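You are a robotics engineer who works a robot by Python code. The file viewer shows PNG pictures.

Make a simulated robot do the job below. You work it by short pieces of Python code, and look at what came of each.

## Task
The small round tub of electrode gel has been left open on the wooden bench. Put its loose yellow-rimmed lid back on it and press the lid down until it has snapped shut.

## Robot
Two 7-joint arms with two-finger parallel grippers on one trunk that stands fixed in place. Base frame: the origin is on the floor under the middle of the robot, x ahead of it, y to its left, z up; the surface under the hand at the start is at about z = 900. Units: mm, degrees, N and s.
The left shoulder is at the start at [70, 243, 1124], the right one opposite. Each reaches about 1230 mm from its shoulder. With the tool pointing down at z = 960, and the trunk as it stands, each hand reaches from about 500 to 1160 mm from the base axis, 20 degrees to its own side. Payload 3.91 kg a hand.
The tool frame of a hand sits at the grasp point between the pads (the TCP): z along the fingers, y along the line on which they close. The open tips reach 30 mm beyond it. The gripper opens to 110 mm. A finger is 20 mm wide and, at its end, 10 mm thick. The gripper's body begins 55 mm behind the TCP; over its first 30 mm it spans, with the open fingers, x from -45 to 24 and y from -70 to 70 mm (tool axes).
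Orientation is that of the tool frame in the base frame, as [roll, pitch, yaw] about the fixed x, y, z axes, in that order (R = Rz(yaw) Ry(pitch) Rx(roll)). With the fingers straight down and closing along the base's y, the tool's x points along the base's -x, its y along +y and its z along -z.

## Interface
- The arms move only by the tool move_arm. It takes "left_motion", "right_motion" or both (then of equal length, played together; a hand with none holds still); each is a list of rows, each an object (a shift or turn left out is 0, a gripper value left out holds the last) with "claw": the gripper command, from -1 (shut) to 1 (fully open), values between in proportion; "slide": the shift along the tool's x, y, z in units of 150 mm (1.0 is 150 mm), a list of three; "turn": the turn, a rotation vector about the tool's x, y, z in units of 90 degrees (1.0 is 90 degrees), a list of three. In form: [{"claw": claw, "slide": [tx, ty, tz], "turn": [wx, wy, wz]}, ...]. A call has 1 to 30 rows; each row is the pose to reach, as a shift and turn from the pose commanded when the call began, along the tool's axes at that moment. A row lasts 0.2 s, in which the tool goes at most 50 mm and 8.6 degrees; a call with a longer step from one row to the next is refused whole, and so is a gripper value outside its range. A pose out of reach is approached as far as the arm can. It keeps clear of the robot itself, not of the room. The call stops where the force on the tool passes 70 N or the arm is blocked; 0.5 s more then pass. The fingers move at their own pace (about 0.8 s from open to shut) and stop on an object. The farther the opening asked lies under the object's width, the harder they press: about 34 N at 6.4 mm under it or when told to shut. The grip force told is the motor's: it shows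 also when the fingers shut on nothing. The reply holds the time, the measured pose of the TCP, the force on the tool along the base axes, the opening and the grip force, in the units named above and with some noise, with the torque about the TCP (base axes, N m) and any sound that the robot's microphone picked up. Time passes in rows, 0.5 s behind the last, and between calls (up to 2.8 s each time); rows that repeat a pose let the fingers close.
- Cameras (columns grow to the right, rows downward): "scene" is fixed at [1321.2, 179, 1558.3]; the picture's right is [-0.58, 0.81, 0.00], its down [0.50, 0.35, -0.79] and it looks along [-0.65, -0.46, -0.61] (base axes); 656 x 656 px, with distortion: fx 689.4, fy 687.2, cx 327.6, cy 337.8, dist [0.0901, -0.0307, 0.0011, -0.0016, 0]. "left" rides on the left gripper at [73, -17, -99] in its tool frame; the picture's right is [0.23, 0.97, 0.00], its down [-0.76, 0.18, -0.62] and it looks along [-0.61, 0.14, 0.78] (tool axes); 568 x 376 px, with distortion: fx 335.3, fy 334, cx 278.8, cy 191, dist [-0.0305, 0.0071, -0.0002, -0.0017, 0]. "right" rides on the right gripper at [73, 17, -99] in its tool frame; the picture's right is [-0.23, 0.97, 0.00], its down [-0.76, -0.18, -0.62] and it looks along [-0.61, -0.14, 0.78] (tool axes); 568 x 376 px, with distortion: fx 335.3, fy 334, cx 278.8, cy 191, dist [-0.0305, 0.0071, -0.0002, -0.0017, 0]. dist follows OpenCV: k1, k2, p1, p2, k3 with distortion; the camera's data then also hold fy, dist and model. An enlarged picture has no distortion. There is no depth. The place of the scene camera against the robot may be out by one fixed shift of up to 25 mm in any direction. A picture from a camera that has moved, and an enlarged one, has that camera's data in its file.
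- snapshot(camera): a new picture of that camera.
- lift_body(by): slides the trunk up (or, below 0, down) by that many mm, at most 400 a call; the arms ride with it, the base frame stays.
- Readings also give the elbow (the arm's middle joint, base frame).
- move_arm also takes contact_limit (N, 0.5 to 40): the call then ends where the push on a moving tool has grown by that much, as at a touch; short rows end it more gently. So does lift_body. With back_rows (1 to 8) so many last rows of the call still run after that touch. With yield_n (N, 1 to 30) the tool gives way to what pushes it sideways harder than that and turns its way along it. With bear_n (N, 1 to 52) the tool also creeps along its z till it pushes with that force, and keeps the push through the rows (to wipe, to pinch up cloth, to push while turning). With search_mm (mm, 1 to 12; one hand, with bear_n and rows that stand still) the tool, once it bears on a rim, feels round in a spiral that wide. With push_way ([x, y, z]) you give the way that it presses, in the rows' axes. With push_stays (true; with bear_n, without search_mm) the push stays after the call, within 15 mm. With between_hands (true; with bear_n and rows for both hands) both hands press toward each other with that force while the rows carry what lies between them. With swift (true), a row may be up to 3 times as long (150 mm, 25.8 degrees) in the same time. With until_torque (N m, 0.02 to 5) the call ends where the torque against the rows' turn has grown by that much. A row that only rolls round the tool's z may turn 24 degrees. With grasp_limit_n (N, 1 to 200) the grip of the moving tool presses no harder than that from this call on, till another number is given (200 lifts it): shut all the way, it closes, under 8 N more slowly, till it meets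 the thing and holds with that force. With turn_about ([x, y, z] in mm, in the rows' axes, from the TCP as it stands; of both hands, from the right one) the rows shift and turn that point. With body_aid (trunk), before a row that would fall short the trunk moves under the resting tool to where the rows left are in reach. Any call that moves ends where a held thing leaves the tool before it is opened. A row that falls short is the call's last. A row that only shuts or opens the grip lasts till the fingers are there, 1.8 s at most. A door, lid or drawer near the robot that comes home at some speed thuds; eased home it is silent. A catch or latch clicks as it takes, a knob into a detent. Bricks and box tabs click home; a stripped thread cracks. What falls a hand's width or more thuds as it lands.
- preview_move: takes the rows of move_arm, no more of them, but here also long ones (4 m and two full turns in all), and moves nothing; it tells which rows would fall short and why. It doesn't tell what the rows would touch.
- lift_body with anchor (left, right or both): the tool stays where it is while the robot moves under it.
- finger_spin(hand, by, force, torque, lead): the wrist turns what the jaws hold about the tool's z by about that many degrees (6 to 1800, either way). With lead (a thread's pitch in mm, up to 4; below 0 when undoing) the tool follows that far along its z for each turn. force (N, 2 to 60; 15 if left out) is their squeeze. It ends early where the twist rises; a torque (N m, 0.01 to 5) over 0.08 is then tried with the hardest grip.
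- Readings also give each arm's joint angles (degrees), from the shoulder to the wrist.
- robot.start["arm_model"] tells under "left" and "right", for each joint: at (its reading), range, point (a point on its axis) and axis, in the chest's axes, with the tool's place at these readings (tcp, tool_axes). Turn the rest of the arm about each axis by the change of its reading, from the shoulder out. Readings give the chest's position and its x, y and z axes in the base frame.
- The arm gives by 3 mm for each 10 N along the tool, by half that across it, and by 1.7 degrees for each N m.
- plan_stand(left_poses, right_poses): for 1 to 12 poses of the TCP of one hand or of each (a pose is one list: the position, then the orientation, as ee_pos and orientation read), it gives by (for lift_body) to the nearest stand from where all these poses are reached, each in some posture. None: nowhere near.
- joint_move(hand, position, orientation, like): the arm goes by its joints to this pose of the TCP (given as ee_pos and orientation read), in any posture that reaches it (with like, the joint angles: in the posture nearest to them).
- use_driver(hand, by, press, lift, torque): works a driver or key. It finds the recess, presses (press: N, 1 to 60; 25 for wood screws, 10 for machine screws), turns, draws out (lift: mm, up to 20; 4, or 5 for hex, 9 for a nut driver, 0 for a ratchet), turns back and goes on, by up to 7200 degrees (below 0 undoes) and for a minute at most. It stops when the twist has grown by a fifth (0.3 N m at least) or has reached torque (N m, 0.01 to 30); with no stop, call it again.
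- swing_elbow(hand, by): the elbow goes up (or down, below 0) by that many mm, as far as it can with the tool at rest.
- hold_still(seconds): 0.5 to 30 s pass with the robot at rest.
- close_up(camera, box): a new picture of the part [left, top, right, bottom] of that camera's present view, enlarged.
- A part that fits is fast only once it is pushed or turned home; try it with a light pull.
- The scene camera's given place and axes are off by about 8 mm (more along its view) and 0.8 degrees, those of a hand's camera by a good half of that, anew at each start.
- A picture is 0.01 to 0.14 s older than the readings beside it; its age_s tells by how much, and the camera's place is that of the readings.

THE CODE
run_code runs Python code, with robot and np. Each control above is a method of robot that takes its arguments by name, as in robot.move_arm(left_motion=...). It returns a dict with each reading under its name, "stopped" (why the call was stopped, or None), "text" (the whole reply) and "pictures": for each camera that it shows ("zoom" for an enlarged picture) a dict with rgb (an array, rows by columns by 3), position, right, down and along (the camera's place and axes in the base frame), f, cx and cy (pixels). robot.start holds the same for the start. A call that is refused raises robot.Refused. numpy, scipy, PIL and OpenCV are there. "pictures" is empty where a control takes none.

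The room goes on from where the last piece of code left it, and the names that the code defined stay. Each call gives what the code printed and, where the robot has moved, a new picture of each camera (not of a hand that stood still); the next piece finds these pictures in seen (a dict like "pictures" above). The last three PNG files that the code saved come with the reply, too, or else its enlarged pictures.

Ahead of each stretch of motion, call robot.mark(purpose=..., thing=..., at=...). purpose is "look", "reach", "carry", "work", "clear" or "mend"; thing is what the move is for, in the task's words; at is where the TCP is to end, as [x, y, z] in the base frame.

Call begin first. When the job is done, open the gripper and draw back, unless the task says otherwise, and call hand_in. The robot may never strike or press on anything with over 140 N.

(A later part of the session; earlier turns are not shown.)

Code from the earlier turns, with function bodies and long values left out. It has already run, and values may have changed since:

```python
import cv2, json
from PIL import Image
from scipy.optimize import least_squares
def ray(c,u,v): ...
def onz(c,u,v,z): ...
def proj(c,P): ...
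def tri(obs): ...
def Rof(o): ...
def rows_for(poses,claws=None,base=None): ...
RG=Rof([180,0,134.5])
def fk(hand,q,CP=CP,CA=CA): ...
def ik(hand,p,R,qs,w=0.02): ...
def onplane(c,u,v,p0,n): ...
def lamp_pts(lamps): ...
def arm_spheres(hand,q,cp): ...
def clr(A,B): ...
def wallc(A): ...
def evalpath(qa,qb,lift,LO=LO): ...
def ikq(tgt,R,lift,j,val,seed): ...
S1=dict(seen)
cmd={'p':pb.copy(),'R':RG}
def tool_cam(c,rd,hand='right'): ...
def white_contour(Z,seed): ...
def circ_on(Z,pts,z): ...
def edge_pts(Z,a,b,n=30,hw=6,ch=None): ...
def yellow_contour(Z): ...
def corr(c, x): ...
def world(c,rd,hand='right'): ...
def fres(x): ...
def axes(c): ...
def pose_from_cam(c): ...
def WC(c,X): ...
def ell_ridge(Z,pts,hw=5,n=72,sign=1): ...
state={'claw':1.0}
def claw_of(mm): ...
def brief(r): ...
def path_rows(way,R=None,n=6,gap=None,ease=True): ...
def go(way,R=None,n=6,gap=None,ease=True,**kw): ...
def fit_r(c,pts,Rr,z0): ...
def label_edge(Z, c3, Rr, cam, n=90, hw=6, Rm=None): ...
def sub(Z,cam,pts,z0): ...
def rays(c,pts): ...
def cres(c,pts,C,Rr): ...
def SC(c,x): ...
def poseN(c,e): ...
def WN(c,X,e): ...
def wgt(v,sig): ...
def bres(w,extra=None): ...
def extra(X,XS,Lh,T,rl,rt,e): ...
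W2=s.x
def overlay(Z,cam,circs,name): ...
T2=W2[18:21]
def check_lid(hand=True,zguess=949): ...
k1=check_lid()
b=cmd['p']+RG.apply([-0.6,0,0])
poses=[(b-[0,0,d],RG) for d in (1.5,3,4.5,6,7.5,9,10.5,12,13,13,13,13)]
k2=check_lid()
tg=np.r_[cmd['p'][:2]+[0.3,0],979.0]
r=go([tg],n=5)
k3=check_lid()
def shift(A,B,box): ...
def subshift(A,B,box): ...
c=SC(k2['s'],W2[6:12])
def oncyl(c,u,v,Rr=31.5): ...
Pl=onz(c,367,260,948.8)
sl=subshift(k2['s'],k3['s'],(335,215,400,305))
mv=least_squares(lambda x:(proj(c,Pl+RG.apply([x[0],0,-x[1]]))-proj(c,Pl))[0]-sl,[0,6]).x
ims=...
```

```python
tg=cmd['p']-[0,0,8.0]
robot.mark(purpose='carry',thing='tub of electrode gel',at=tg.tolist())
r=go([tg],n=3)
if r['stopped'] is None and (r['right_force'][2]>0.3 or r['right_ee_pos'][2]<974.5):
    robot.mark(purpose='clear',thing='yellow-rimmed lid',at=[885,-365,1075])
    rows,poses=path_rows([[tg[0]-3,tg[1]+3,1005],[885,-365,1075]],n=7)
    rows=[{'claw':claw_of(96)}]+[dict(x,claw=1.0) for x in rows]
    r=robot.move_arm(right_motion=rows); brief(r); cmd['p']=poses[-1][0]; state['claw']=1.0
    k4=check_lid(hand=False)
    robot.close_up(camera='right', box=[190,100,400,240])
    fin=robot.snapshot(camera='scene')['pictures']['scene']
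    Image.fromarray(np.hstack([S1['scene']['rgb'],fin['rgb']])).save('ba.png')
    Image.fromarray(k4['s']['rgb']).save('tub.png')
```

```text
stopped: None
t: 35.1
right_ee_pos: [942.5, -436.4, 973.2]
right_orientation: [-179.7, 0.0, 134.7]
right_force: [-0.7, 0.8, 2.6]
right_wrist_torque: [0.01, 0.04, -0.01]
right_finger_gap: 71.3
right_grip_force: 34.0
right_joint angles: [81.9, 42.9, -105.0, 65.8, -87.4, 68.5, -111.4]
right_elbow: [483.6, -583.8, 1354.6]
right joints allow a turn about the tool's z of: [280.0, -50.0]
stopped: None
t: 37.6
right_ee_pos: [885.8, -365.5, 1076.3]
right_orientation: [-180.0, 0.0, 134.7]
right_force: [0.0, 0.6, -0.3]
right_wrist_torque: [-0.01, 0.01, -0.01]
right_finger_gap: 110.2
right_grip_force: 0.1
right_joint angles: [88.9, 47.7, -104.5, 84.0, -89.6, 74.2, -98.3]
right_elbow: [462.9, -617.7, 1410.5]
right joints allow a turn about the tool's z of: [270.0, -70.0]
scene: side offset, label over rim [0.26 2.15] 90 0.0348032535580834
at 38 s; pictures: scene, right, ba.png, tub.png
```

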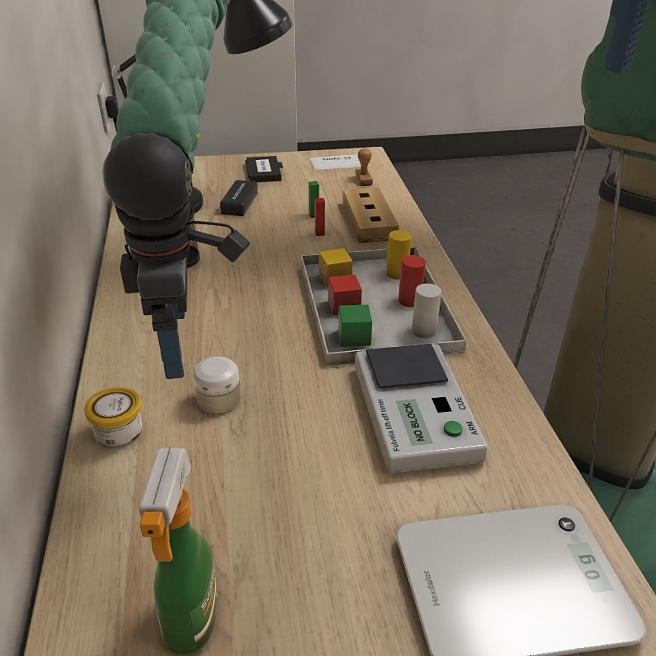

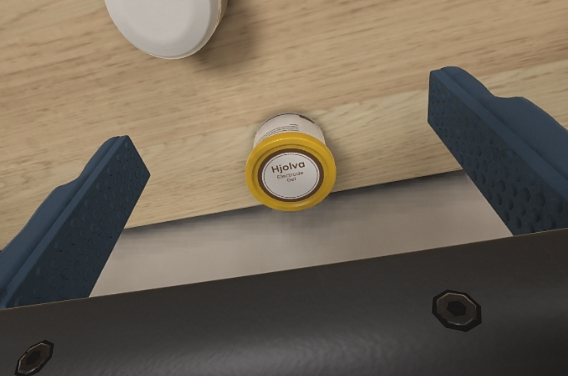

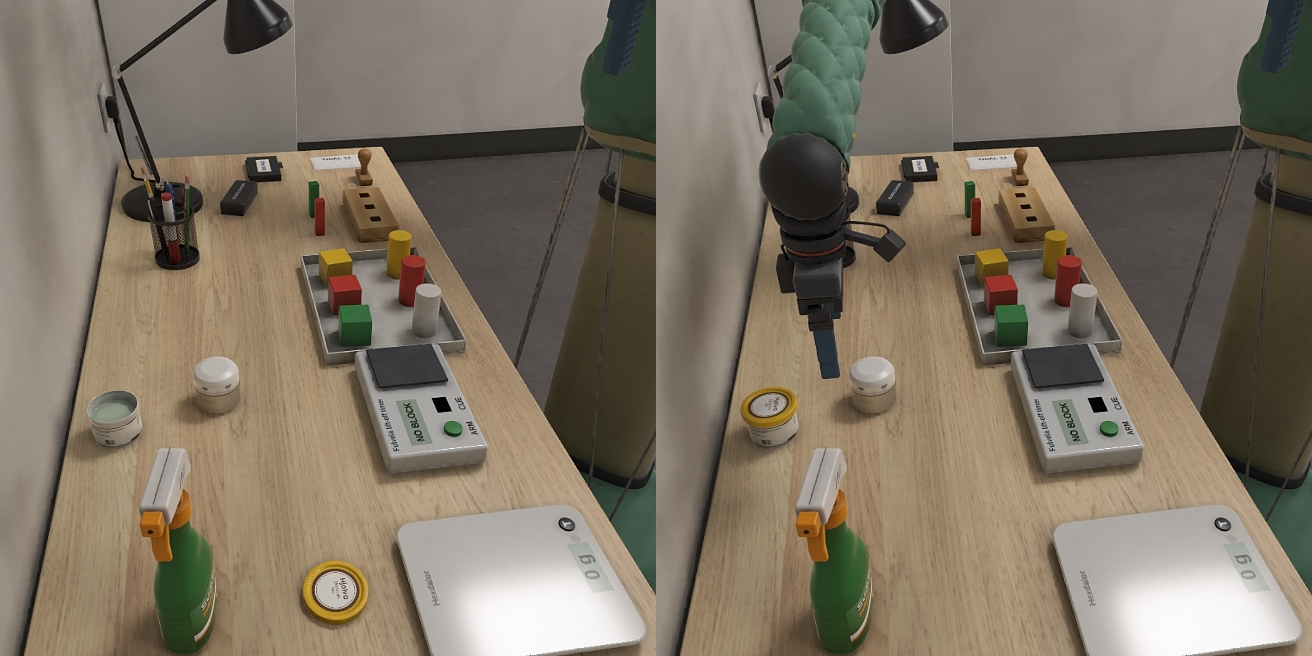

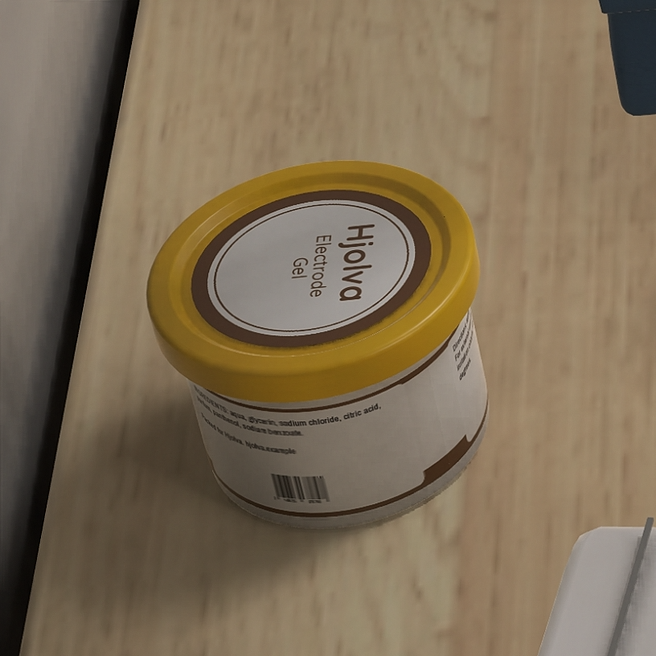

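Request:
hand_in()

```text
Handed in.
```

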